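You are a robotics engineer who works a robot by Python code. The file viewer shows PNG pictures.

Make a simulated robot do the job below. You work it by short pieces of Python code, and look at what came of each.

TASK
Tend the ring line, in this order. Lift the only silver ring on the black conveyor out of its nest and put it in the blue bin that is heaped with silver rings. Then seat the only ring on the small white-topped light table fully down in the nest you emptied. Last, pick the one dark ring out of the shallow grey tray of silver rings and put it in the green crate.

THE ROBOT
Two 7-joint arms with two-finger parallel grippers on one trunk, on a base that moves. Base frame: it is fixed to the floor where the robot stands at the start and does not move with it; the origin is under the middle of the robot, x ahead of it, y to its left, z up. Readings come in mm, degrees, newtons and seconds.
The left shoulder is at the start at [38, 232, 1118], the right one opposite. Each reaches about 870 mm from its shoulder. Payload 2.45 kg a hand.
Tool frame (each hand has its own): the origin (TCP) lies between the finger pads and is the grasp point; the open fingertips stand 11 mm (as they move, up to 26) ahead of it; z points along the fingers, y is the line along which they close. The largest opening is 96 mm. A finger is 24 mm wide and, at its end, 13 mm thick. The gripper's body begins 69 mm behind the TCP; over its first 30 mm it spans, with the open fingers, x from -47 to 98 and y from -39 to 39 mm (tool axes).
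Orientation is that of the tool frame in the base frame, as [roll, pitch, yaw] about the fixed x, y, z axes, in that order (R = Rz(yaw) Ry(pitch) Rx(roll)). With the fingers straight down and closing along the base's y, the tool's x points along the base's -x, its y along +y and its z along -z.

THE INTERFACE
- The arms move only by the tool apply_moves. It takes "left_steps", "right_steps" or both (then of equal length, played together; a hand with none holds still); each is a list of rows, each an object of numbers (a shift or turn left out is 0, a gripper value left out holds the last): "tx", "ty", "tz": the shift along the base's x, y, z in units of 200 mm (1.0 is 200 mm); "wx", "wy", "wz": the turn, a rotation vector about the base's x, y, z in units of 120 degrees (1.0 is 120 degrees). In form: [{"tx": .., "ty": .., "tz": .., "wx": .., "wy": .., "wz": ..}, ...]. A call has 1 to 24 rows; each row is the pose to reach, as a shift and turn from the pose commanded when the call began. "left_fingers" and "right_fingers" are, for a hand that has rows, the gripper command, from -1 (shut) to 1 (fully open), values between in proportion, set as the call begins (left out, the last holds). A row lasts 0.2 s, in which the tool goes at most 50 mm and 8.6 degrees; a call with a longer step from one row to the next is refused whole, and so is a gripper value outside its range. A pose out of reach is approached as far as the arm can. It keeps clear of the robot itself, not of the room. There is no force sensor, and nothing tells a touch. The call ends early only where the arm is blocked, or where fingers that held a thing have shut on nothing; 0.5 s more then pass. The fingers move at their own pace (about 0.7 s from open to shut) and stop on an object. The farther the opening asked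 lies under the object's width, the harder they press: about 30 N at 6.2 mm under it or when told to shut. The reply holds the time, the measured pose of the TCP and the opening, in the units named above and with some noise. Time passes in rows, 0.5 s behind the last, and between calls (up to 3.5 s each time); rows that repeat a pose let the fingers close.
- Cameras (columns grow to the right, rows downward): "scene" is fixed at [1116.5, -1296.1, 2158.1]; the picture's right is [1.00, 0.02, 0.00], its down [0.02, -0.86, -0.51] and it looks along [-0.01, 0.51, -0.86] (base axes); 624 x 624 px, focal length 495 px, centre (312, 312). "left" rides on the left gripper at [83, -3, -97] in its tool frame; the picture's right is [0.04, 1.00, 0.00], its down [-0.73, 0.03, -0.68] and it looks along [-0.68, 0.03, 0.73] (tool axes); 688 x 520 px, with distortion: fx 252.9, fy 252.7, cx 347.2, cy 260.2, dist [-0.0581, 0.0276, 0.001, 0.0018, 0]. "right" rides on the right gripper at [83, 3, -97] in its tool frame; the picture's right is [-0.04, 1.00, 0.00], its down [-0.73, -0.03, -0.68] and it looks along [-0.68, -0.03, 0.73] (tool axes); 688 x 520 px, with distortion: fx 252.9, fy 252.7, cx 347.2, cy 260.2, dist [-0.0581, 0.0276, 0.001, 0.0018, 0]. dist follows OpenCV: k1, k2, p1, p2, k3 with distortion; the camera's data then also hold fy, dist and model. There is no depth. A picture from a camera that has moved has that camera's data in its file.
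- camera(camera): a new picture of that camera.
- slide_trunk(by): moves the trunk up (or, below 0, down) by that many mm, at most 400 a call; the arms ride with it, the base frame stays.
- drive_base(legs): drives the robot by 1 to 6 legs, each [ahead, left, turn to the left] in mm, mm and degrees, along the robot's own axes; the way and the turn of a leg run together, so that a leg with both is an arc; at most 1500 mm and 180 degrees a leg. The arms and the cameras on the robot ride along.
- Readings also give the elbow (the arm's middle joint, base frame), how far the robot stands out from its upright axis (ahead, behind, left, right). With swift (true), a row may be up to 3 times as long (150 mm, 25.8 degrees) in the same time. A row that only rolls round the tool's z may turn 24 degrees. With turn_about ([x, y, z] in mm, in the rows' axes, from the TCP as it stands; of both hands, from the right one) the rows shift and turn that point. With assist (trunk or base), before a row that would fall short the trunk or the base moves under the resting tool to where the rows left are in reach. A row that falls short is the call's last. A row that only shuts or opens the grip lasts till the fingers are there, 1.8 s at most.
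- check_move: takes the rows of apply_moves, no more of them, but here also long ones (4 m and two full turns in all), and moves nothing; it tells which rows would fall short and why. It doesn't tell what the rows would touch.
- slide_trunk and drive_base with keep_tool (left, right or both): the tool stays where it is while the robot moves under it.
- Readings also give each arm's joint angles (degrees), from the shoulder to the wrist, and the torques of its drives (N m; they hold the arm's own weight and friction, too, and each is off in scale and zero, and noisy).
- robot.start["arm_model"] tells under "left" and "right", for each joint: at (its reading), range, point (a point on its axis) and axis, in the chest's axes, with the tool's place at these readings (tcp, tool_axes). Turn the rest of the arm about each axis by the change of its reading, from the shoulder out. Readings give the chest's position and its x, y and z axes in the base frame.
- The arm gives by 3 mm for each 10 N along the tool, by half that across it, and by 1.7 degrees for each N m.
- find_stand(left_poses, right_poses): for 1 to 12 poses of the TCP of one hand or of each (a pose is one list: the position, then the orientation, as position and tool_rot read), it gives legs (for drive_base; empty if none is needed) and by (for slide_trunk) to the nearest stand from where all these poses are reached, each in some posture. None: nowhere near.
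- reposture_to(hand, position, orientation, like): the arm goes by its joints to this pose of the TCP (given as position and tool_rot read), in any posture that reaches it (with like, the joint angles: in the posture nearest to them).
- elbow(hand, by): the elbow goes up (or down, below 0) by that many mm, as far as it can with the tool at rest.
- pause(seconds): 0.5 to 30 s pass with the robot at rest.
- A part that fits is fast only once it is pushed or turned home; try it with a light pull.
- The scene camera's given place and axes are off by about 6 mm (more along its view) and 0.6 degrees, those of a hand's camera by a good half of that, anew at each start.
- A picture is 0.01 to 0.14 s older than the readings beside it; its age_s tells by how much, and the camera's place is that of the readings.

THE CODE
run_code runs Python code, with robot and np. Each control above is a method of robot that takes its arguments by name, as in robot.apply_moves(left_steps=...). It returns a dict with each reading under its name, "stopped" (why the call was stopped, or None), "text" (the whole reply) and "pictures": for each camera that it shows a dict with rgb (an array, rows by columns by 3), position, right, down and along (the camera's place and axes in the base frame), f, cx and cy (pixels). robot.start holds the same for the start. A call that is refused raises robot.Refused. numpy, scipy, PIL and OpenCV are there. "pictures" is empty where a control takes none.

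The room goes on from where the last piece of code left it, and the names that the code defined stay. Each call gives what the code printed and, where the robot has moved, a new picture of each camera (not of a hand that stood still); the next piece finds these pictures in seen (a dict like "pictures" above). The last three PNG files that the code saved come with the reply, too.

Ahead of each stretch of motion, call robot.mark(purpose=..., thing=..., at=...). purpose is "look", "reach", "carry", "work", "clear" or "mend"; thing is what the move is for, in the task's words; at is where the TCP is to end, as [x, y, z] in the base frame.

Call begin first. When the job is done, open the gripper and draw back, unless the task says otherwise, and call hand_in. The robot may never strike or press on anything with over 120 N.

Request:
begin()

```text
The code runs in /workdir/runs/start0.
time: 0.0
left_position: [452.4, 386.9, 1073.0]
left_tool_rot: [-180.0, -0.1, 180.0]
left_opening: 95.7
left_joint angles: [100.0, 66.0, -68.3, 101.0, 97.5, -115.2, 37.0]
left_joint torques: [13.87, -0.93, 7.86, 0.51, 0.06, -0.01, -0.06]
left_elbow: [199.6, 536.4, 1143.7]
right_position: [398.4, -386.6, 1102.5]
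right_tool_rot: [179.9, 0.1, 179.9]
right_opening: 96.0
right_joint angles: [-14.6, 115.4, 37.4, 109.0, -62.3, 95.9, -147.1]
right_joint torques: [10.43, 7.4, 4.63, -3.08, 0.03, -0.13, 0.11]
right_elbow: [116.0, -538.1, 1264.0]
trunk travel left (down, up): [-286.0, 280.0]
robot x, y, heading: [-1.6, 1.2, -0.1]
stands out: [505.0, 275.0, 608.0, 614.0]
chest position: [23.2, -1.1, 1118.0]
chest axes: [[0.9958, 0.0, -0.0912], [0.0, 1.0, 0.0], [0.0912, 0.0, 0.9958]]
at 0 s; pictures: scene, right, left
```

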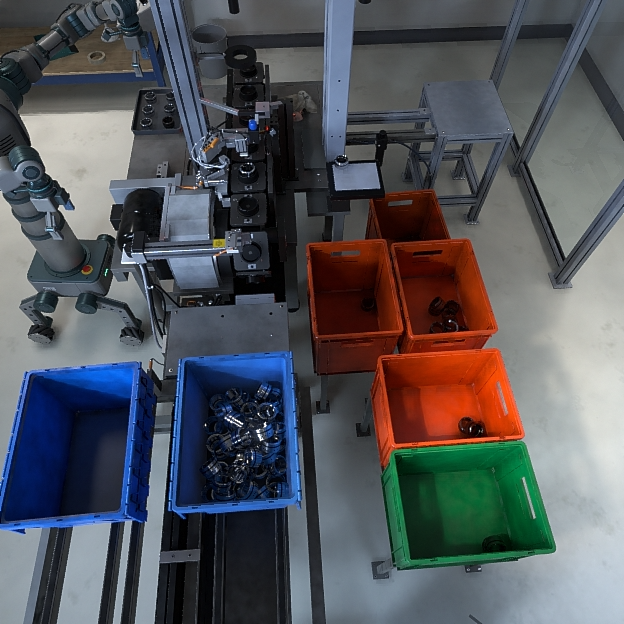

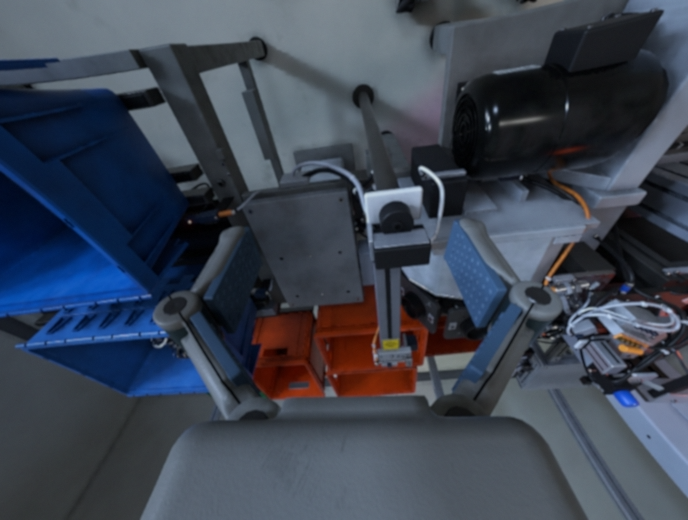

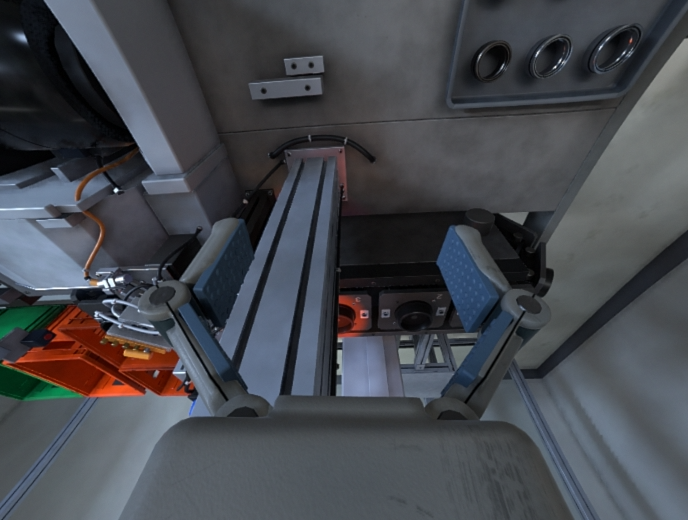

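```python
from PIL import Image
import cv2, json
s=robot.start
print(s.keys())
for k,v in s.items():
    if k not in('pictures','text'): print(k,v)
for c,p in s['pictures'].items():
    print(c,{k:v for k,v in p.items() if k!='rgb'})
def crop(p,box,sc,name):
    im=Image.fromarray(np.asarray(p['rgb']).astype(np.uint8)).crop(box)
    im=im.resize((int(im.width*sc),int(im.height*sc)),Image.BICUBIC); im.save(name)
sp=s['pictures']['scene']
crop(sp,(100,0,400,320),4,'a.png')
crop(sp,(0,0,624,624),2,'b.png')
print([m for m in dir(robot) if not m.startswith('_')])
```

```text
dict_keys(['stopped', 'text', 'time', 'left_position', 'left_tool_rot', 'left_opening', 'left_joint angles', 'left_joint torques', 'left_elbow', 'right_position', 'right_tool_rot', 'right_opening', 'right_joint angles', 'right_joint torques', 'right_elbow', 'trunk travel left (down, up)', 'robot x, y, heading', 'stands out', 'chest position', 'chest axes', 'pictures', 'arm_model'])
stopped None
time 0.0
left_position [452.4, 386.9, 1073.0]
left_tool_rot [-180.0, -0.1, 180.0]
left_opening 95.7
left_joint angles [100.0, 66.0, -68.3, 101.0, 97.5, -115.2, 37.0]
left_joint torques [13.87, -0.93, 7.86, 0.51, 0.06, -0.01, -0.06]
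left_elbow [199.6, 536.4, 1143.7]
right_position [398.4, -386.6, 1102.5]
right_tool_rot [179.9, 0.1, 179.9]
right_opening 96.0
right_joint angles [-14.6, 115.4, 37.4, 109.0, -62.3, 95.9, -147.1]
right_joint torques [10.43, 7.4, 4.63, -3.08, 0.03, -0.13, 0.11]
right_elbow [116.0, -538.1, 1264.0]
trunk travel left (down, up) [-286.0, 280.0]
robot x, y, heading [-1.6, 1.2, -0.1]
stands out [505.0, 275.0, 608.0, 614.0]
chest position [23.2, -1.1, 1118.0]
chest axes [[0.9958, 0.0, -0.0912], [0.0, 1.0, 0.0], [0.0912, 0.0, 0.9958]]
arm_model {'left': {'at': [100.03, 66.0, -68.26, 100.98, 97.47, -115.24, 37.02], 'range': [[-66.0, 170.0], [-23.0, 147.0], [-147.0, 147.0], [2.0, 144.0], [-164.0, 164.0], [-115.0, 115.0], [-172.0, 172.0]], 'point': [[16.0, 161.4, 1.0], [16.0, 232.3, 1.0], [57.2, 326.4, 8.4], [176.8, 534.4, 41.5], [262.0, 504.2, 96.5], [408.3, 386.9, 202.5], [413.5, 386.9, 147.8]], 'axis': [[0.0, -1.0, 0.0], [-0.1776, 0.0, 0.9841], [-0.4002, -0.9136, -0.0723], [0.498, -0.1506, -0.854], [-0.679, 0.5449, -0.4921], [-0.5996, -0.7983, -0.0566], [-0.0936, -0.0003, 0.9956]], 'slides': [False, False, False, False, False, False, False], 'tcp': [427.7, 386.9, -3.2], 'tool_axes': [[-0.9956, 0.0002, -0.0936], [0.0001, 1.0, 0.0003], [0.0936, 0.0003, -0.9956]]}, 'right': {'at': [-14.62, 115.41, 37.42, 109.0, -62.31, 95.87, -147.05], 'range': [[-66.0, 170.0], [-23.0, 147.0], [-147.0, 147.0], [2.0, 144.0], [-164.0, 164.0], [-115.0, 115.0], [-172.0, 172.0]], 'point': [[16.0, -161.5, 1.0], [16.0, -232.4, 1.0], [27.0, -325.4, 43.8], [80.3, -534.5, 153.8], [175.6, -503.1, 187.3], [352.7, -386.7, 226.1], [357.8, -386.7, 171.4]], 'axis': [[0.0, -1.0, 0.0], [-0.9685, 0.0, 0.2491], [0.1069, -0.9033, 0.4156], [-0.4098, 0.3408, 0.8461], [0.8218, 0.5406, 0.1802], [-0.541, 0.8395, -0.051], [0.0939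, 0.0, -0.9956]], 'slides': [False, False, False, False, False, False, False], 'tcp': [372.1, -386.7, 20.4], 'tool_axes': [[-0.9956, 0.0006, -0.0939], [0.0006, 1.0, 0.0001], [0.0939, 0.0, -0.9956]]}}
scene {'position': array([ 1116.5, -1296.1,  2158.1]), 'right': array([0.9998, 0.0205, 0.    ]), 'down': array([ 0.0176, -0.8584, -0.5127]), 'along': array([-0.0105,  0.5126, -0.8586]), 'f': 494.8, 'cx': 312.0, 'cy': 312.0, 'age_s': 0.029}
right {'position': array([ 316. , -381.9, 1199.4]), 'right': array([ 0.0385,  0.9993, -0.0016]), 'down': array([ 0.7349, -0.0273,  0.6777]), 'along': array([ 0.6772, -0.0272, -0.7354]), 'f': 252.9, 'cx': 347.2, 'cy': 260.2, 'fy': 252.7, 'dist': array([-0.0581,  0.0276,  0.001 ,  0.0018,  0.    ]), 'model': 'radial', 'age_s': 0.045}
left {'position': array([ 367.9,  383.2, 1170.1]), 'right': array([-3.940e-02,  9.992e-01, -3.000e-04]), 'down': array([0.7355, 0.0292, 0.6769]), 'along': array([ 0.6764,  0.0265, -0.7361]), 'f': 252.9, 'cx': 347.2, 'cy': 260.2, 'fy': 252.7, 'dist': array([-0.0581,  0.0276,  0.001 ,  0.0018,  0.    ]), 'model': 'radial', 'age_s': 0.029}
['Refused', 'start']
at 0 s; pictures: a.png, b.png
```

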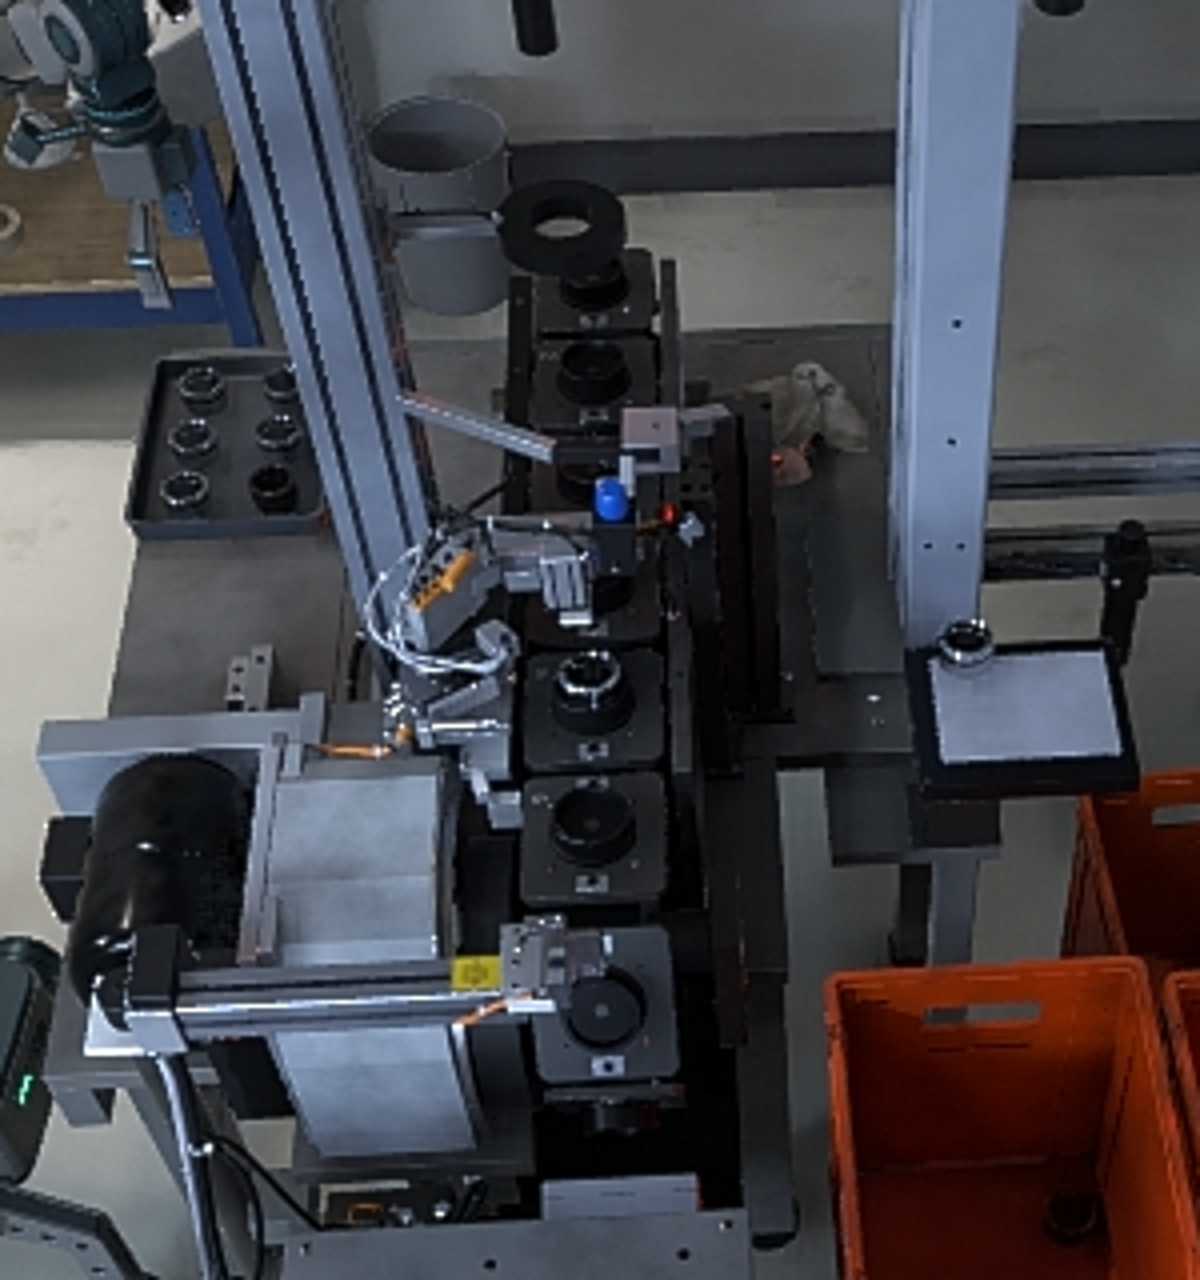

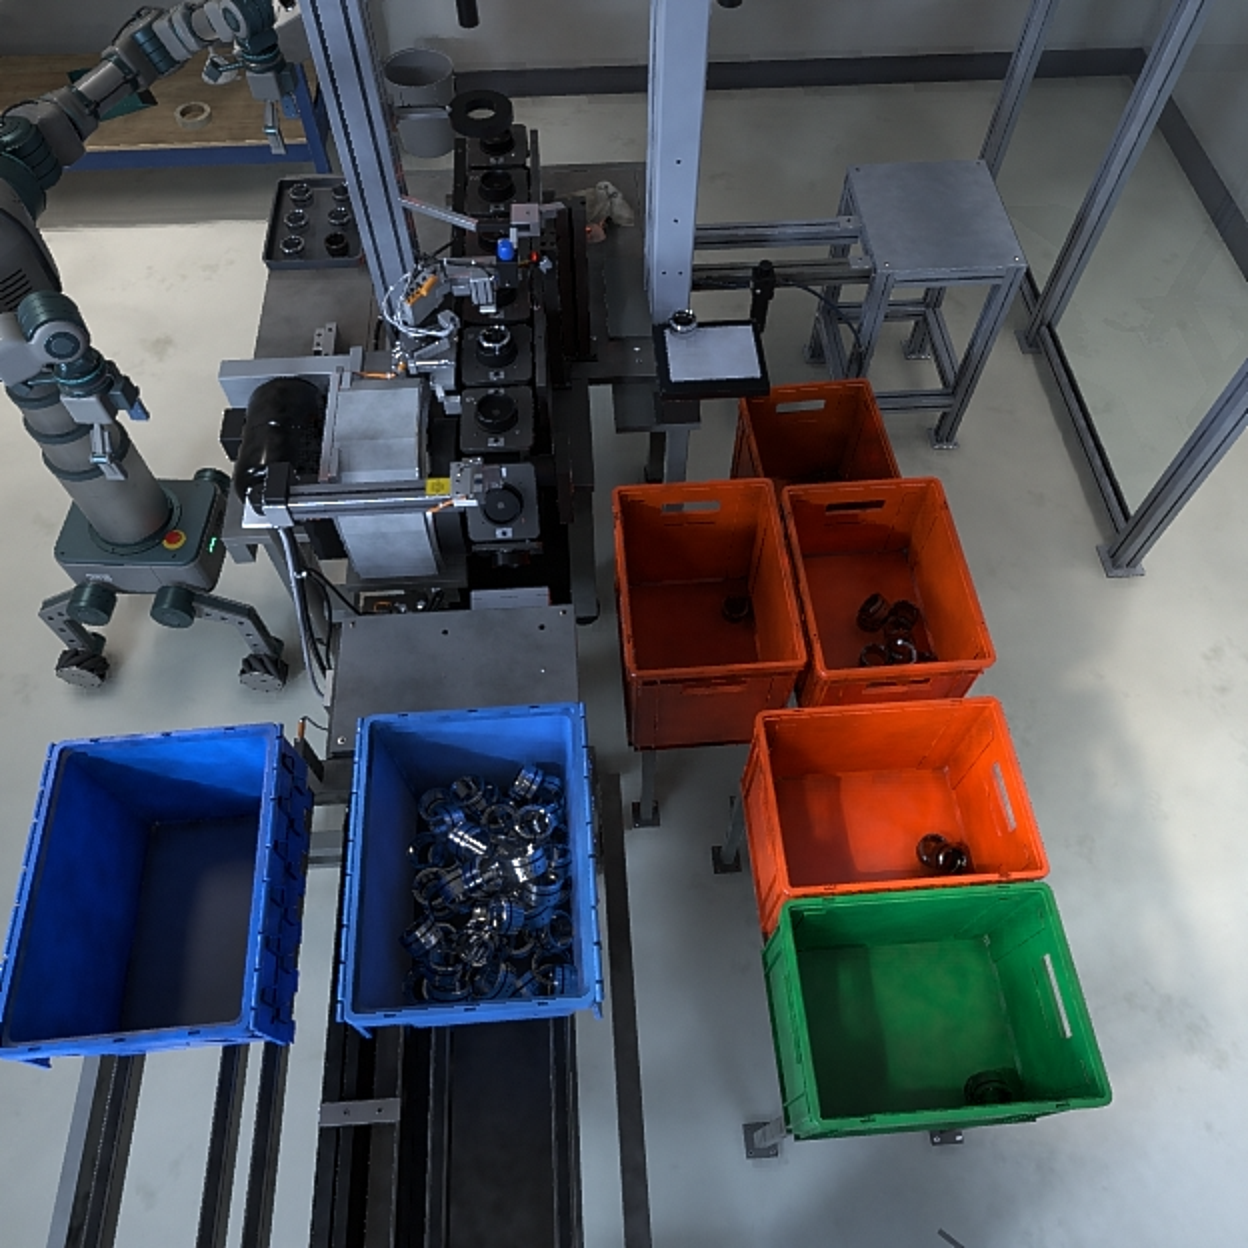

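```python
from scipy.spatial.transform import Rotation as Rot
def ray(p,u,v):
    if 'dist' in p:
        K=np.array([[p['f'],0,p['cx']],[0,p['fy'],p['cy']],[0,0,1.]])
        x,y=cv2.undistortPointsIter(np.array([[[u,v]]],float),K,np.array(p['dist'],float),None,None,(3,100,1e-9))[0,0]
    else:
        x,y=(u-p['cx'])/p['f'],(v-p['cy'])/p['f']
    d=np.array(p['along'])+x*np.array(p['right'])+y*np.array(p['down'])
    return np.array(p['position'],float),d/np.linalg.norm(d)
def onz(p,u,v,z):
    o,d=ray(p,u,v); return o+d*(z-o[2])/d[2]
def proj(p,X):
    X=np.atleast_2d(np.array(X,float))-np.array(p['position'])
    c=np.stack([X@p['right'],X@p['down'],X@p['along']],1)
    x,y=c[:,0]/c[:,2],c[:,1]/c[:,2]
    if 'dist' in p:
        k1,k2,p1,p2,k3=p['dist']; r=x*x+y*y; f=1+k1*r+k2*r*r+k3*r**3
        x,y=x*f+2*p1*x*y+p2*(r+2*x*x),y*f+p1*(r+2*y*y)+2*p2*x*y
    return np.squeeze(np.stack([p['cx']+p['f']*x,p['cy']+p.get('fy',p['f'])*y],1))
def tri(*obs):
    A=np.zeros((3,3));b=np.zeros(3);rs=[]
    for p,u,v in obs:
        o,d=ray(p,u,v);M=np.eye(3)-np.outer(d,d);A+=M;b+=M@o;rs.append((o,M))
    X=np.linalg.solve(A,b)
    return X.round(1),[round(float(np.linalg.norm(M@(X-o))),1) for o,M in rs]
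def avg(cam,n=6):
    ps=[robot.camera(camera=cam)['pictures'][cam] for _ in range(n)]
    p=dict(ps[-1]); p['rgb']=np.mean([np.asarray(q['rgb'],float) for q in ps],0)
    for k in('position','right','down','along'): p[k]=np.mean([q[k] for q in ps],0)
    return p
from PIL import ImageDraw
def crop(p,box,sc,name,gamma=1.0,grid=20,pts=None):
    a=np.clip(np.asarray(p['rgb'],float)/255,0,1)**gamma*255
    im=Image.fromarray(a.astype(np.uint8)).crop(box)
    im=im.resize((int(im.width*sc),int(im.height*sc)),Image.LANCZOS)
    d=ImageDraw.Draw(im)
    if grid:
        for u in range(-(-box[0]//grid)*grid,box[2],grid):
            x=(u-box[0]+.5)*sc; d.line([x,0,x,8],fill='yellow'); d.text((x+2,8),str(u),fill='yellow')
        for v in range(-(-box[1]//grid)*grid,box[3],grid):
            y=(v-box[1]+.5)*sc; d.line([0,y,8,y],fill='yellow'); d.text((10,y-5),str(v),fill='yellow')
    if pts is not None:
        for u,v in np.atleast_2d(pts):
            x,y=(u-box[0]+.5)*sc,(v-box[1]+.5)*sc; d.ellipse([x-1.5,y-1.5,x+1.5,y+1.5],fill='red')
    im.save(name)
S0=avg('scene',8);L0=avg('left');R0=avg('right')
r=robot.camera(camera='scene');print(r['text'])
crop(S0,(180,100,400,290),6,'a.png',0.7,10)
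crop(L0,(0,0,688,440),2,'b.png',0.7)
crop(R0,(0,0,688,440),2,'c.png',0.7)
```

```text
taken
at 0 s; pictures: a.png, b.png, c.png
```

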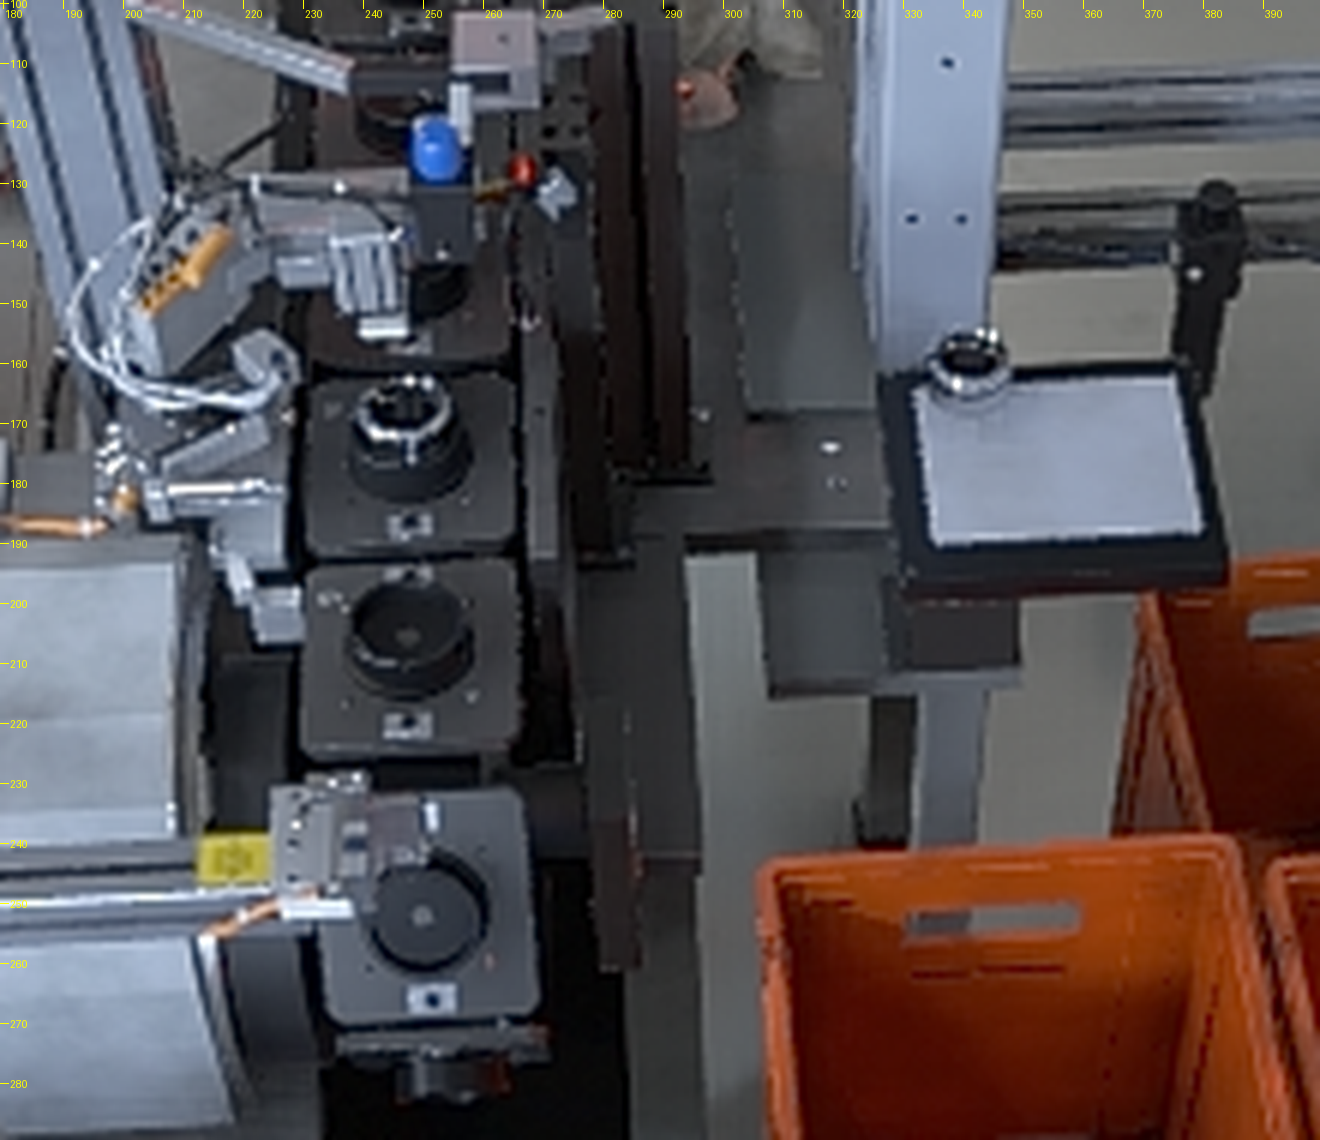

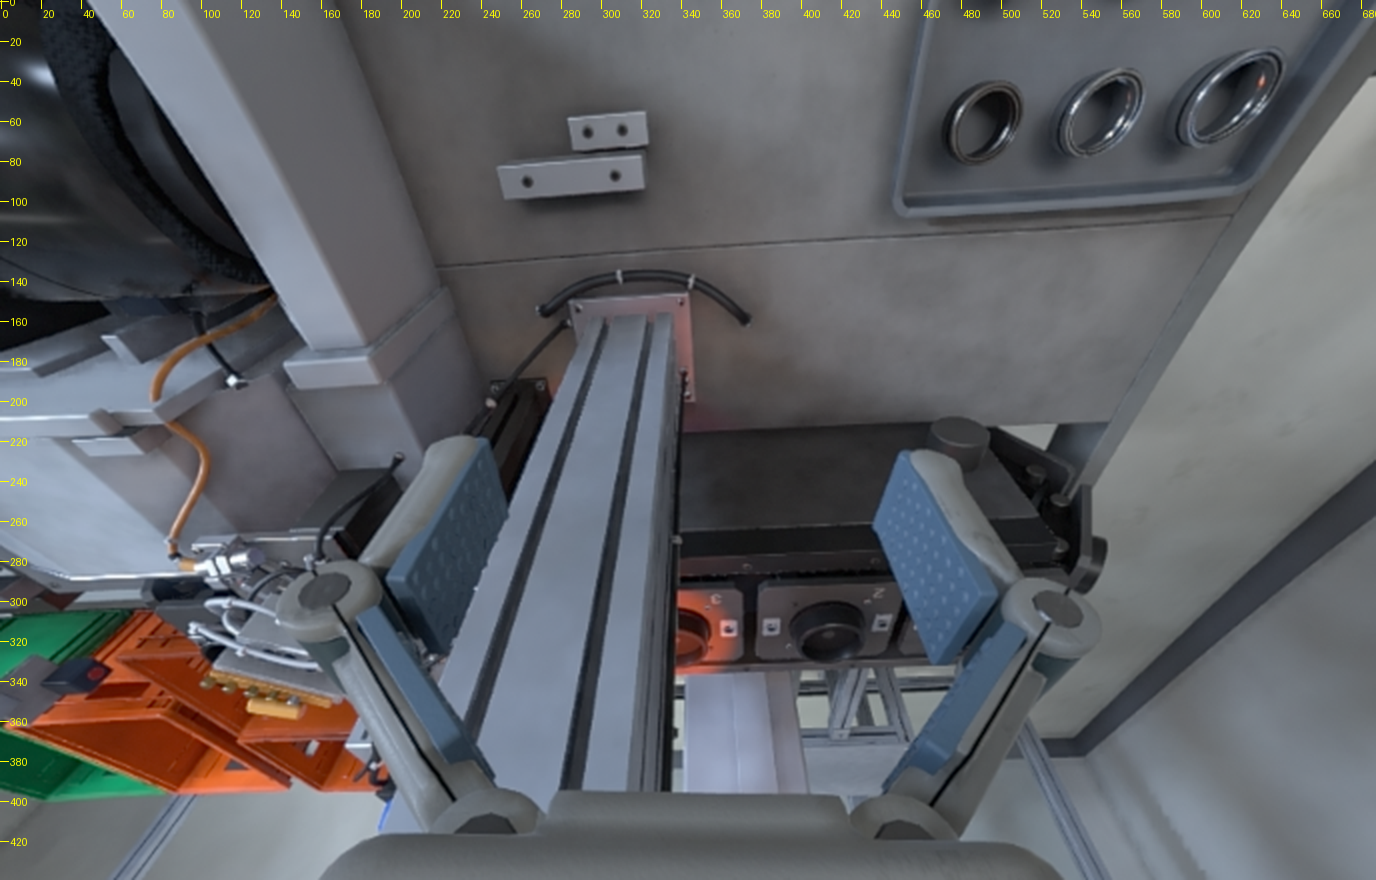

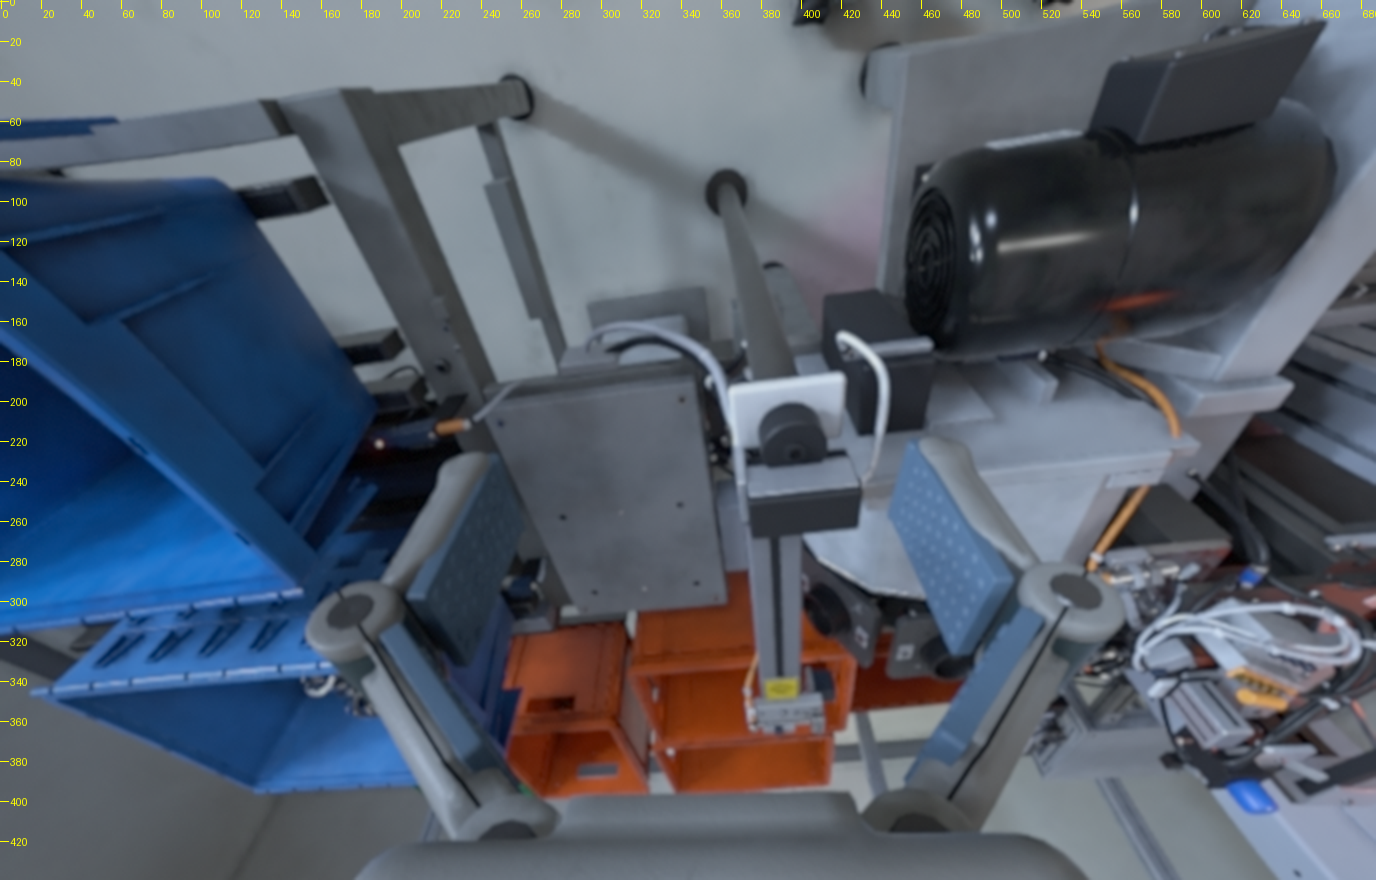

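```python
crop(S0,(100,0,290,190),7,'a.png',0.7,10)
crop(S0,(90,170,310,400),6,'b.png',0.7,10)
crop(S0,(0,320,330,624),4,'c.png',0.7,20)
```

```text
at 0 s; pictures: a.png, b.png, c.png
```

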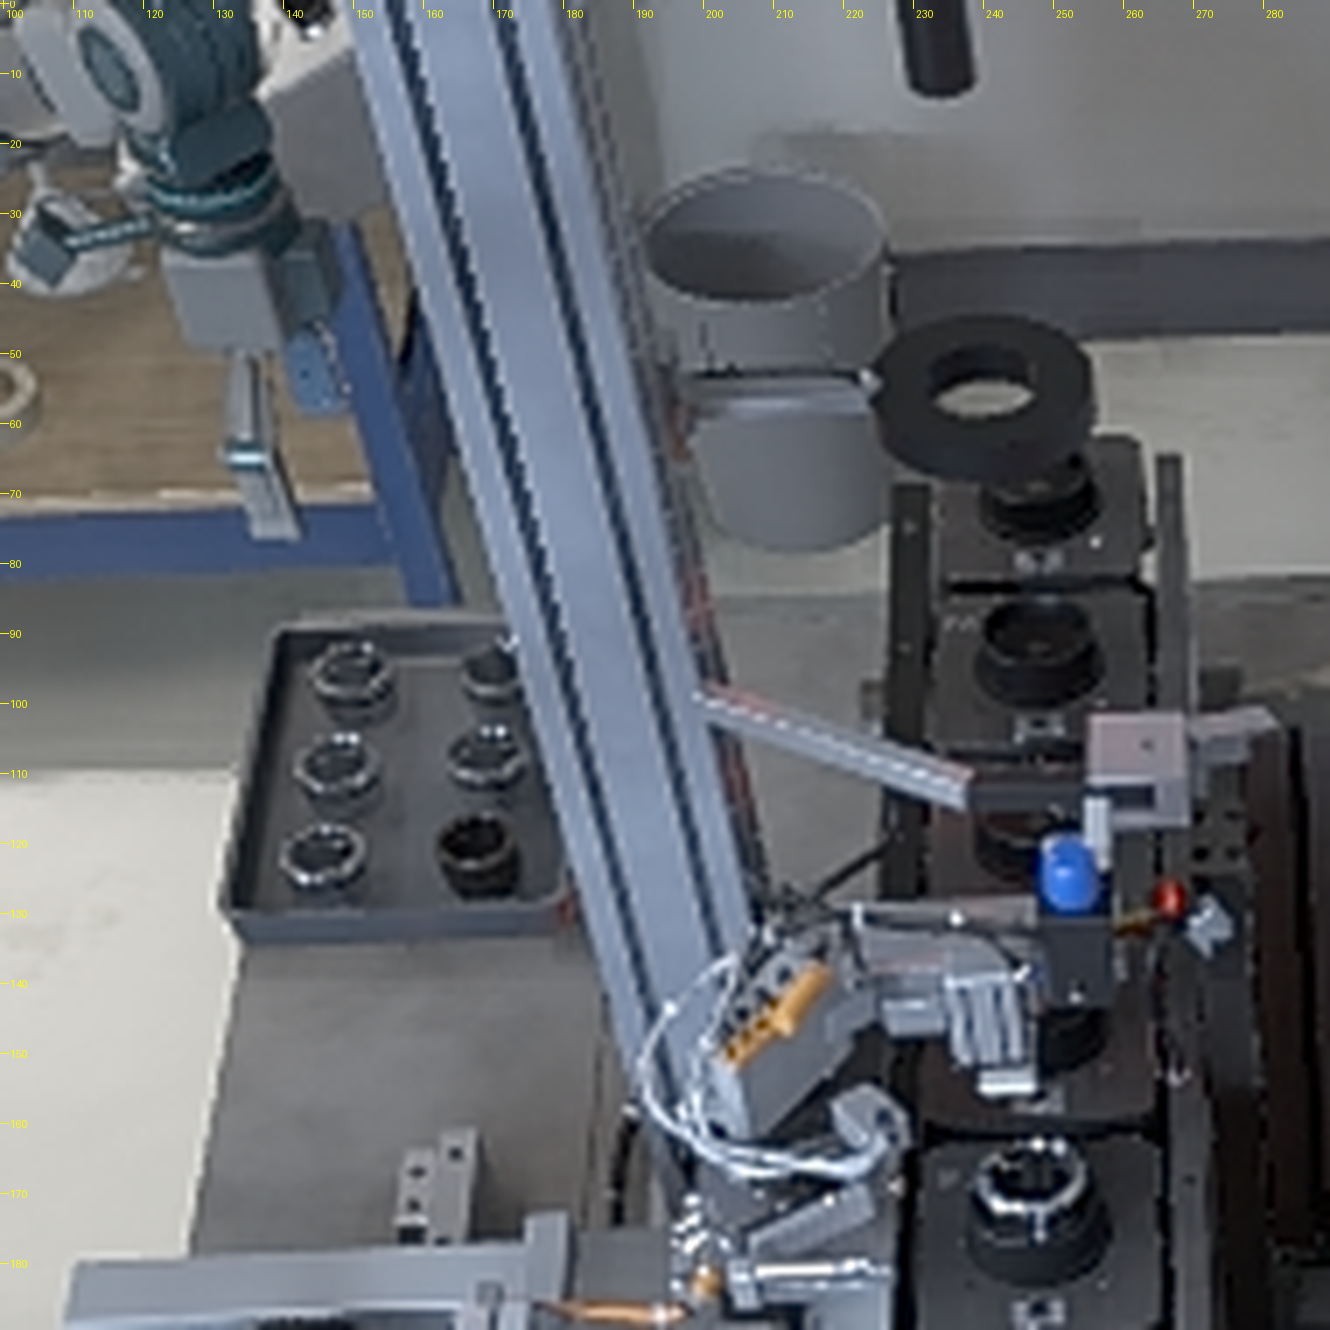

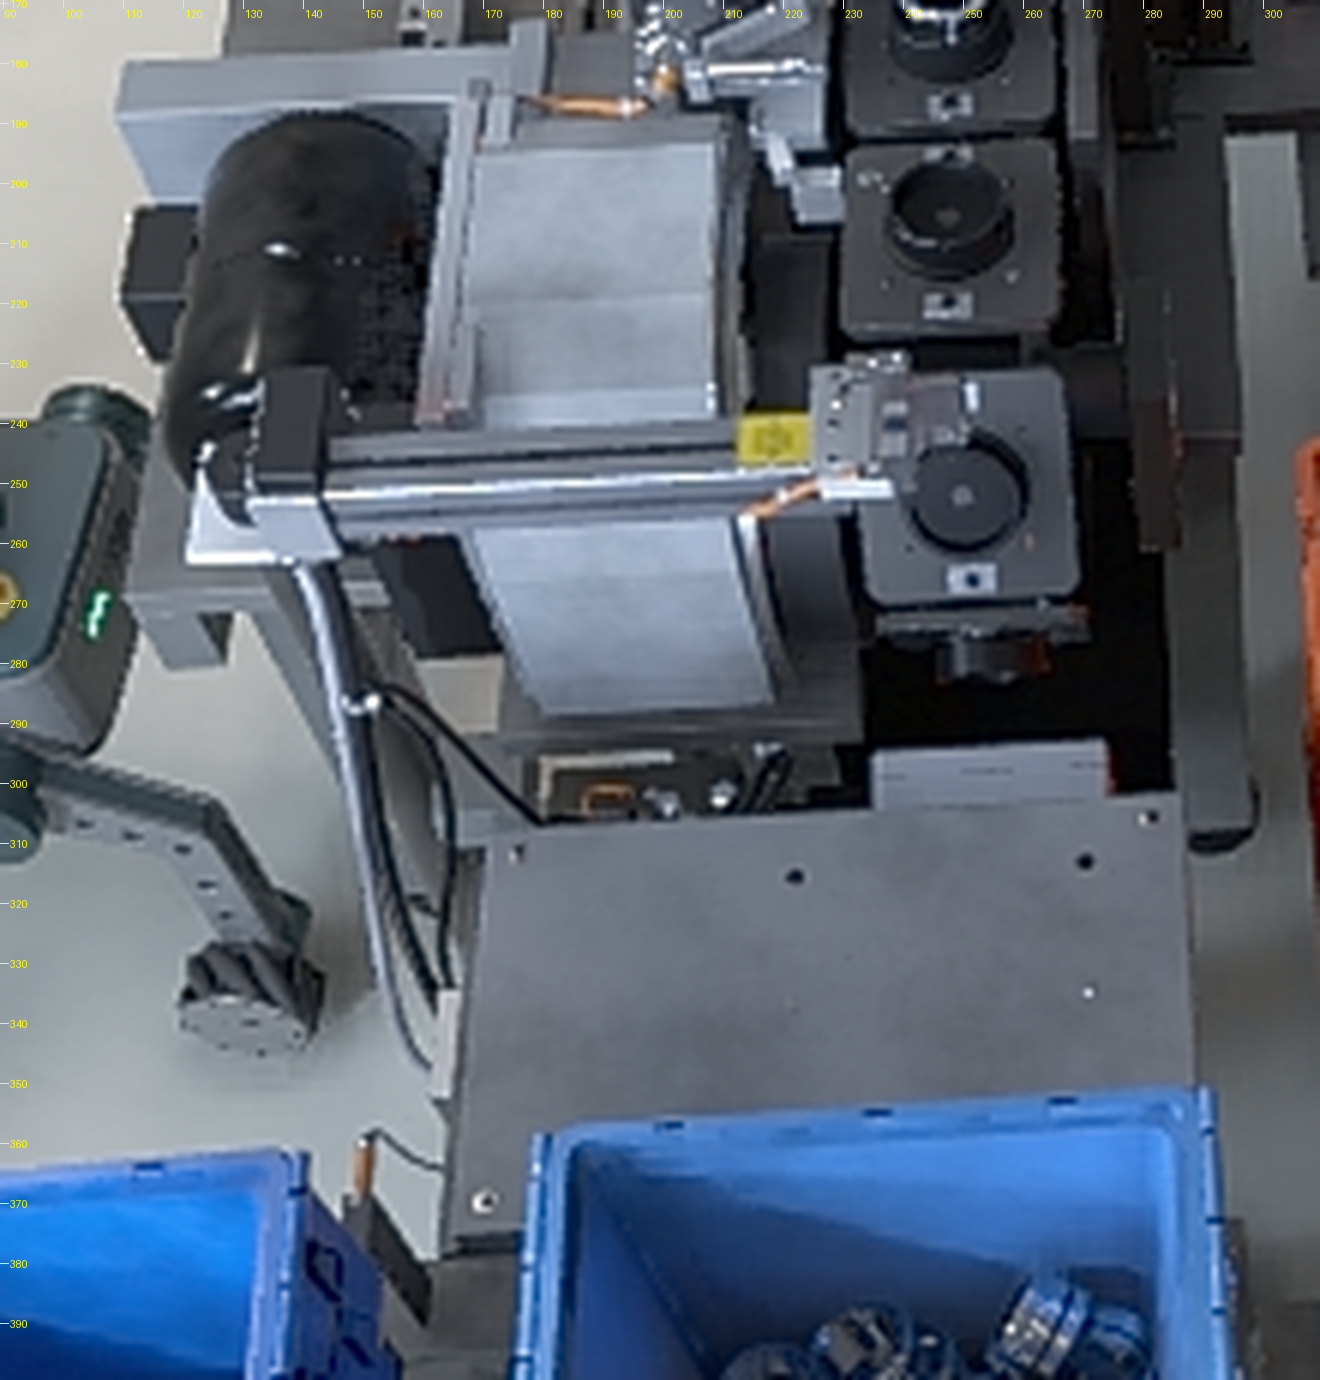

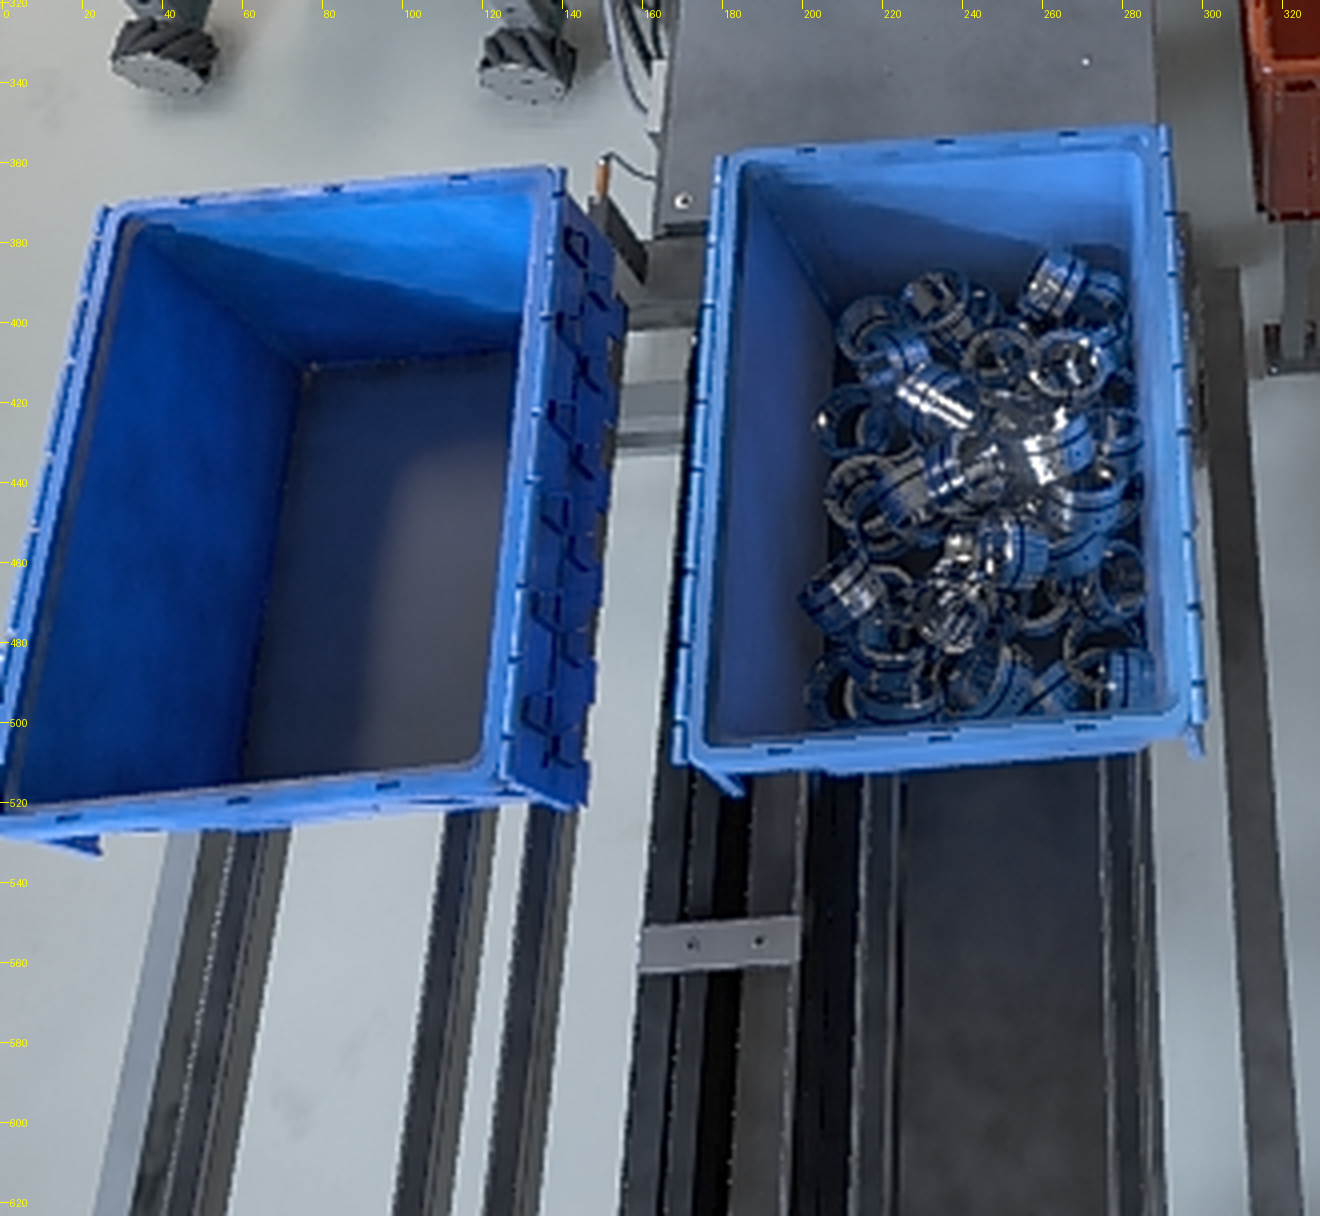

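```python
T={
'dark ring top':((S0,168,120.5),(L0,491,60.5)),
'silver2':((S0,169,107.5),(L0,550,55)),
'tray corner':((S0,180,128),(L0,449,107)),
'block hole':((S0,164.5,164.3),(L0,307,87)),
'block hole2':((S0,159,167),(L0,310.5,64)),
'yellow':((S0,218,242.5),(R0,390,343.5)),
'plate hole1':((S0,222,315.5),(R0,339.5,251.5)),
'plate hole2':((S0,270,313),(R0,347.5,291)),
'plate hole3':((S0,175.5,311.5),(R0,340,199)),
'plate hole4':((S0,170,369.5),(R0,250,211)),
'blue knob':((S0,252,124),(R0,625,398)),
'orange conn':((S0,213,142),(R0,632,348),(L0,137,354)),
'nest2 floor':((S0,248,91.5),(L0,413,312)),
'nest2 tag':((S0,248,102.5),(L0,385.5,312.5)),
'white plate corner':((S0,121,262.5),(R0,364,192.5)),
'bin2 far-right':((S0,291,351),(R0,255,385)),
'bin2 near-right':((S0,300,498),(R0,127,396)),
'bin2 near-left':((S0,169,509),(R0,16,345)),
'bin1 far-right':((S0,140,362),(R0,150,296)),
'tag next':((S0,247.5,219.7),(R0,452,326)),
'tag next2':((S0,251.5,266),(R0,431,317)),
'motorplate':((S0,180,173),(R0,644,190),(L0,185,174)),
'jbox':((S0,110,218),(R0,582,36)),
'sensor orange':((S0,200,182.5),(L0,92,282),(R0,547,283)),
}
for k,v in T.items(): print(k,*tri(*v))
for z in (800,850,900,950,1000): print(z,onz(S0,246.7,167.3,z).round(),onz(S0,341,159,z).round())
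for z in (0,400,500,600,700,800): print(z,[onz(S0,u,v,z).round()[:2].tolist() for u,v in((391,450),(524,441),(555,550),(396,568))])
print('floor',[ (u,v,onz(S0,u,v,0).round()[:2].tolist()) for u,v in((381,570),(472,568),(362,430),(322,407),(560,283),(513,170),(472,220),(407,178),(213,76),(300,46),(570,38),(620,120),(163,90),(130,340),(40,338),(293,308))])
crop(S0,(300,0,624,320),4,'a.png',0.7,20)
crop(S0,(300,300,624,624),4,'b.png',0.7,20)
crop(S0,(0,0,200,360),4,'c.png',0.7,20)
```

```text
dark ring top [397.9 633.5 633.2] [9.4, 9.4]
silver2 [386.7 731.1 629.8] [8.5, 8.5]
tray corner [466.5 580.3 636.9] [5.9, 5.9]
block hole [444.  319.8 660. ] [7.1, 7.1]
block hole2 [413.6 325.  639.8] [7.4, 7.4]
yellow [ 800.2 -313.2  931.7] [1.4, 1.4]
plate hole1 [ 781.6 -421.8  657.3] [0.8, 0.8]
plate hole2 [ 950.5 -407.   658.5] [0.9, 0.9]
plate hole3 [ 615.6 -410.3  659.1] [1.5, 1.5]
plate hole4 [ 635.4 -634.6  664.2] [0.8, 0.8]
blue knob [ 876.6  148.3 1016.7] [4.2, 4.2]
orange conn [737.   83.2 989.7] [8.3, 7.6, 6.1]
nest2 floor [809.8 544.3 852.7] [5.2, 5.2]
nest2 tag [815.4 484.3 848.1] [1.9, 1.9]
white plate corner [ 485.3 -363.7  880.2] [2.4, 2.4]
bin2 far-right [1047.4 -679.   917.8] [4.6, 4.6]
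bin2 near-right [ 1084.8 -1074.9   936.5] [1.4, 1.4]
bin2 near-left [  779.1 -1106.1   932.9] [0.2, 0.2]
bin1 far-right [ 635.  -733.   931.2] [1.8, 1.8]
tag next [ 869.3 -144.1  849.7] [2.2, 2.2]
tag next2 [ 887.9 -223.6  775.3] [54.1, 54.1]
motorplate [553.9 138.8 784.1] [20.3, 9.6, 14.4]
jbox [333.3 -61.9 745. ] [3.5, 3.5]
sensor orange [685.2 -20.8 891.8] [10.6, 8.5, 10.3]
800 [834. 162. 800.] [1199.  216.  800.]
850 [844. 108. 850.] [1196.  160.  850.]
900 [854.  55. 900.] [1193.  104.  900.]
950 [865.   1. 950.] [1190.   49.  950.]
1000 [ 875.  -53. 1000.] [1187.   -7. 1000.]
0 [[1448.0, -700.0], [2035.0, -649.0], [2071.0, -1082.0], [1440.0, -1158.0]]
400 [[1387.0, -811.0], [1865.0, -769.0], [1894.0, -1121.0], [1380.0, -1184.0]]
500 [[1372.0, -838.0], [1822.0, -799.0], [1850.0, -1131.0], [1365.0, -1190.0]]
600 [[1356.0, -866.0], [1780.0, -829.0], [1806.0, -1141.0], [1350.0, -1196.0]]
700 [[1341.0, -894.0], [1737.0, -859.0], [1762.0, -1151.0], [1335.0, -1203.0]]
800 [[1325.0, -921.0], [1695.0, -889.0], [1717.0, -1161.0], [1320.0, -1209.0]]
floor [(381, 570, [1381.0, -1166.0]), (472, 568, [1735.0, -1152.0]), (362, 430, [1325.0, -614.0]), (322, 407, [1146.0, -511.0]), (560, 283, [2392.0, 197.0]), (513, 170, [2301.0, 1031.0]), (472, 220, [1992.0, 623.0]), (407, 178, [1646.0, 950.0]), (213, 76, [347.0, 1930.0]), (300, 46, [953.0, 2308.0]), (570, 38, [2998.0, 2454.0]), (620, 120, [3096.0, 1512.0]), (163, 90, [20.0, 1765.0]), (130, 340, [199.0, -186.0]), (40, 338, [-246.0, -184.0]), (293, 308, [993.0, 14.0])]
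at 0 s; pictures: a.png, b.png, c.png
```

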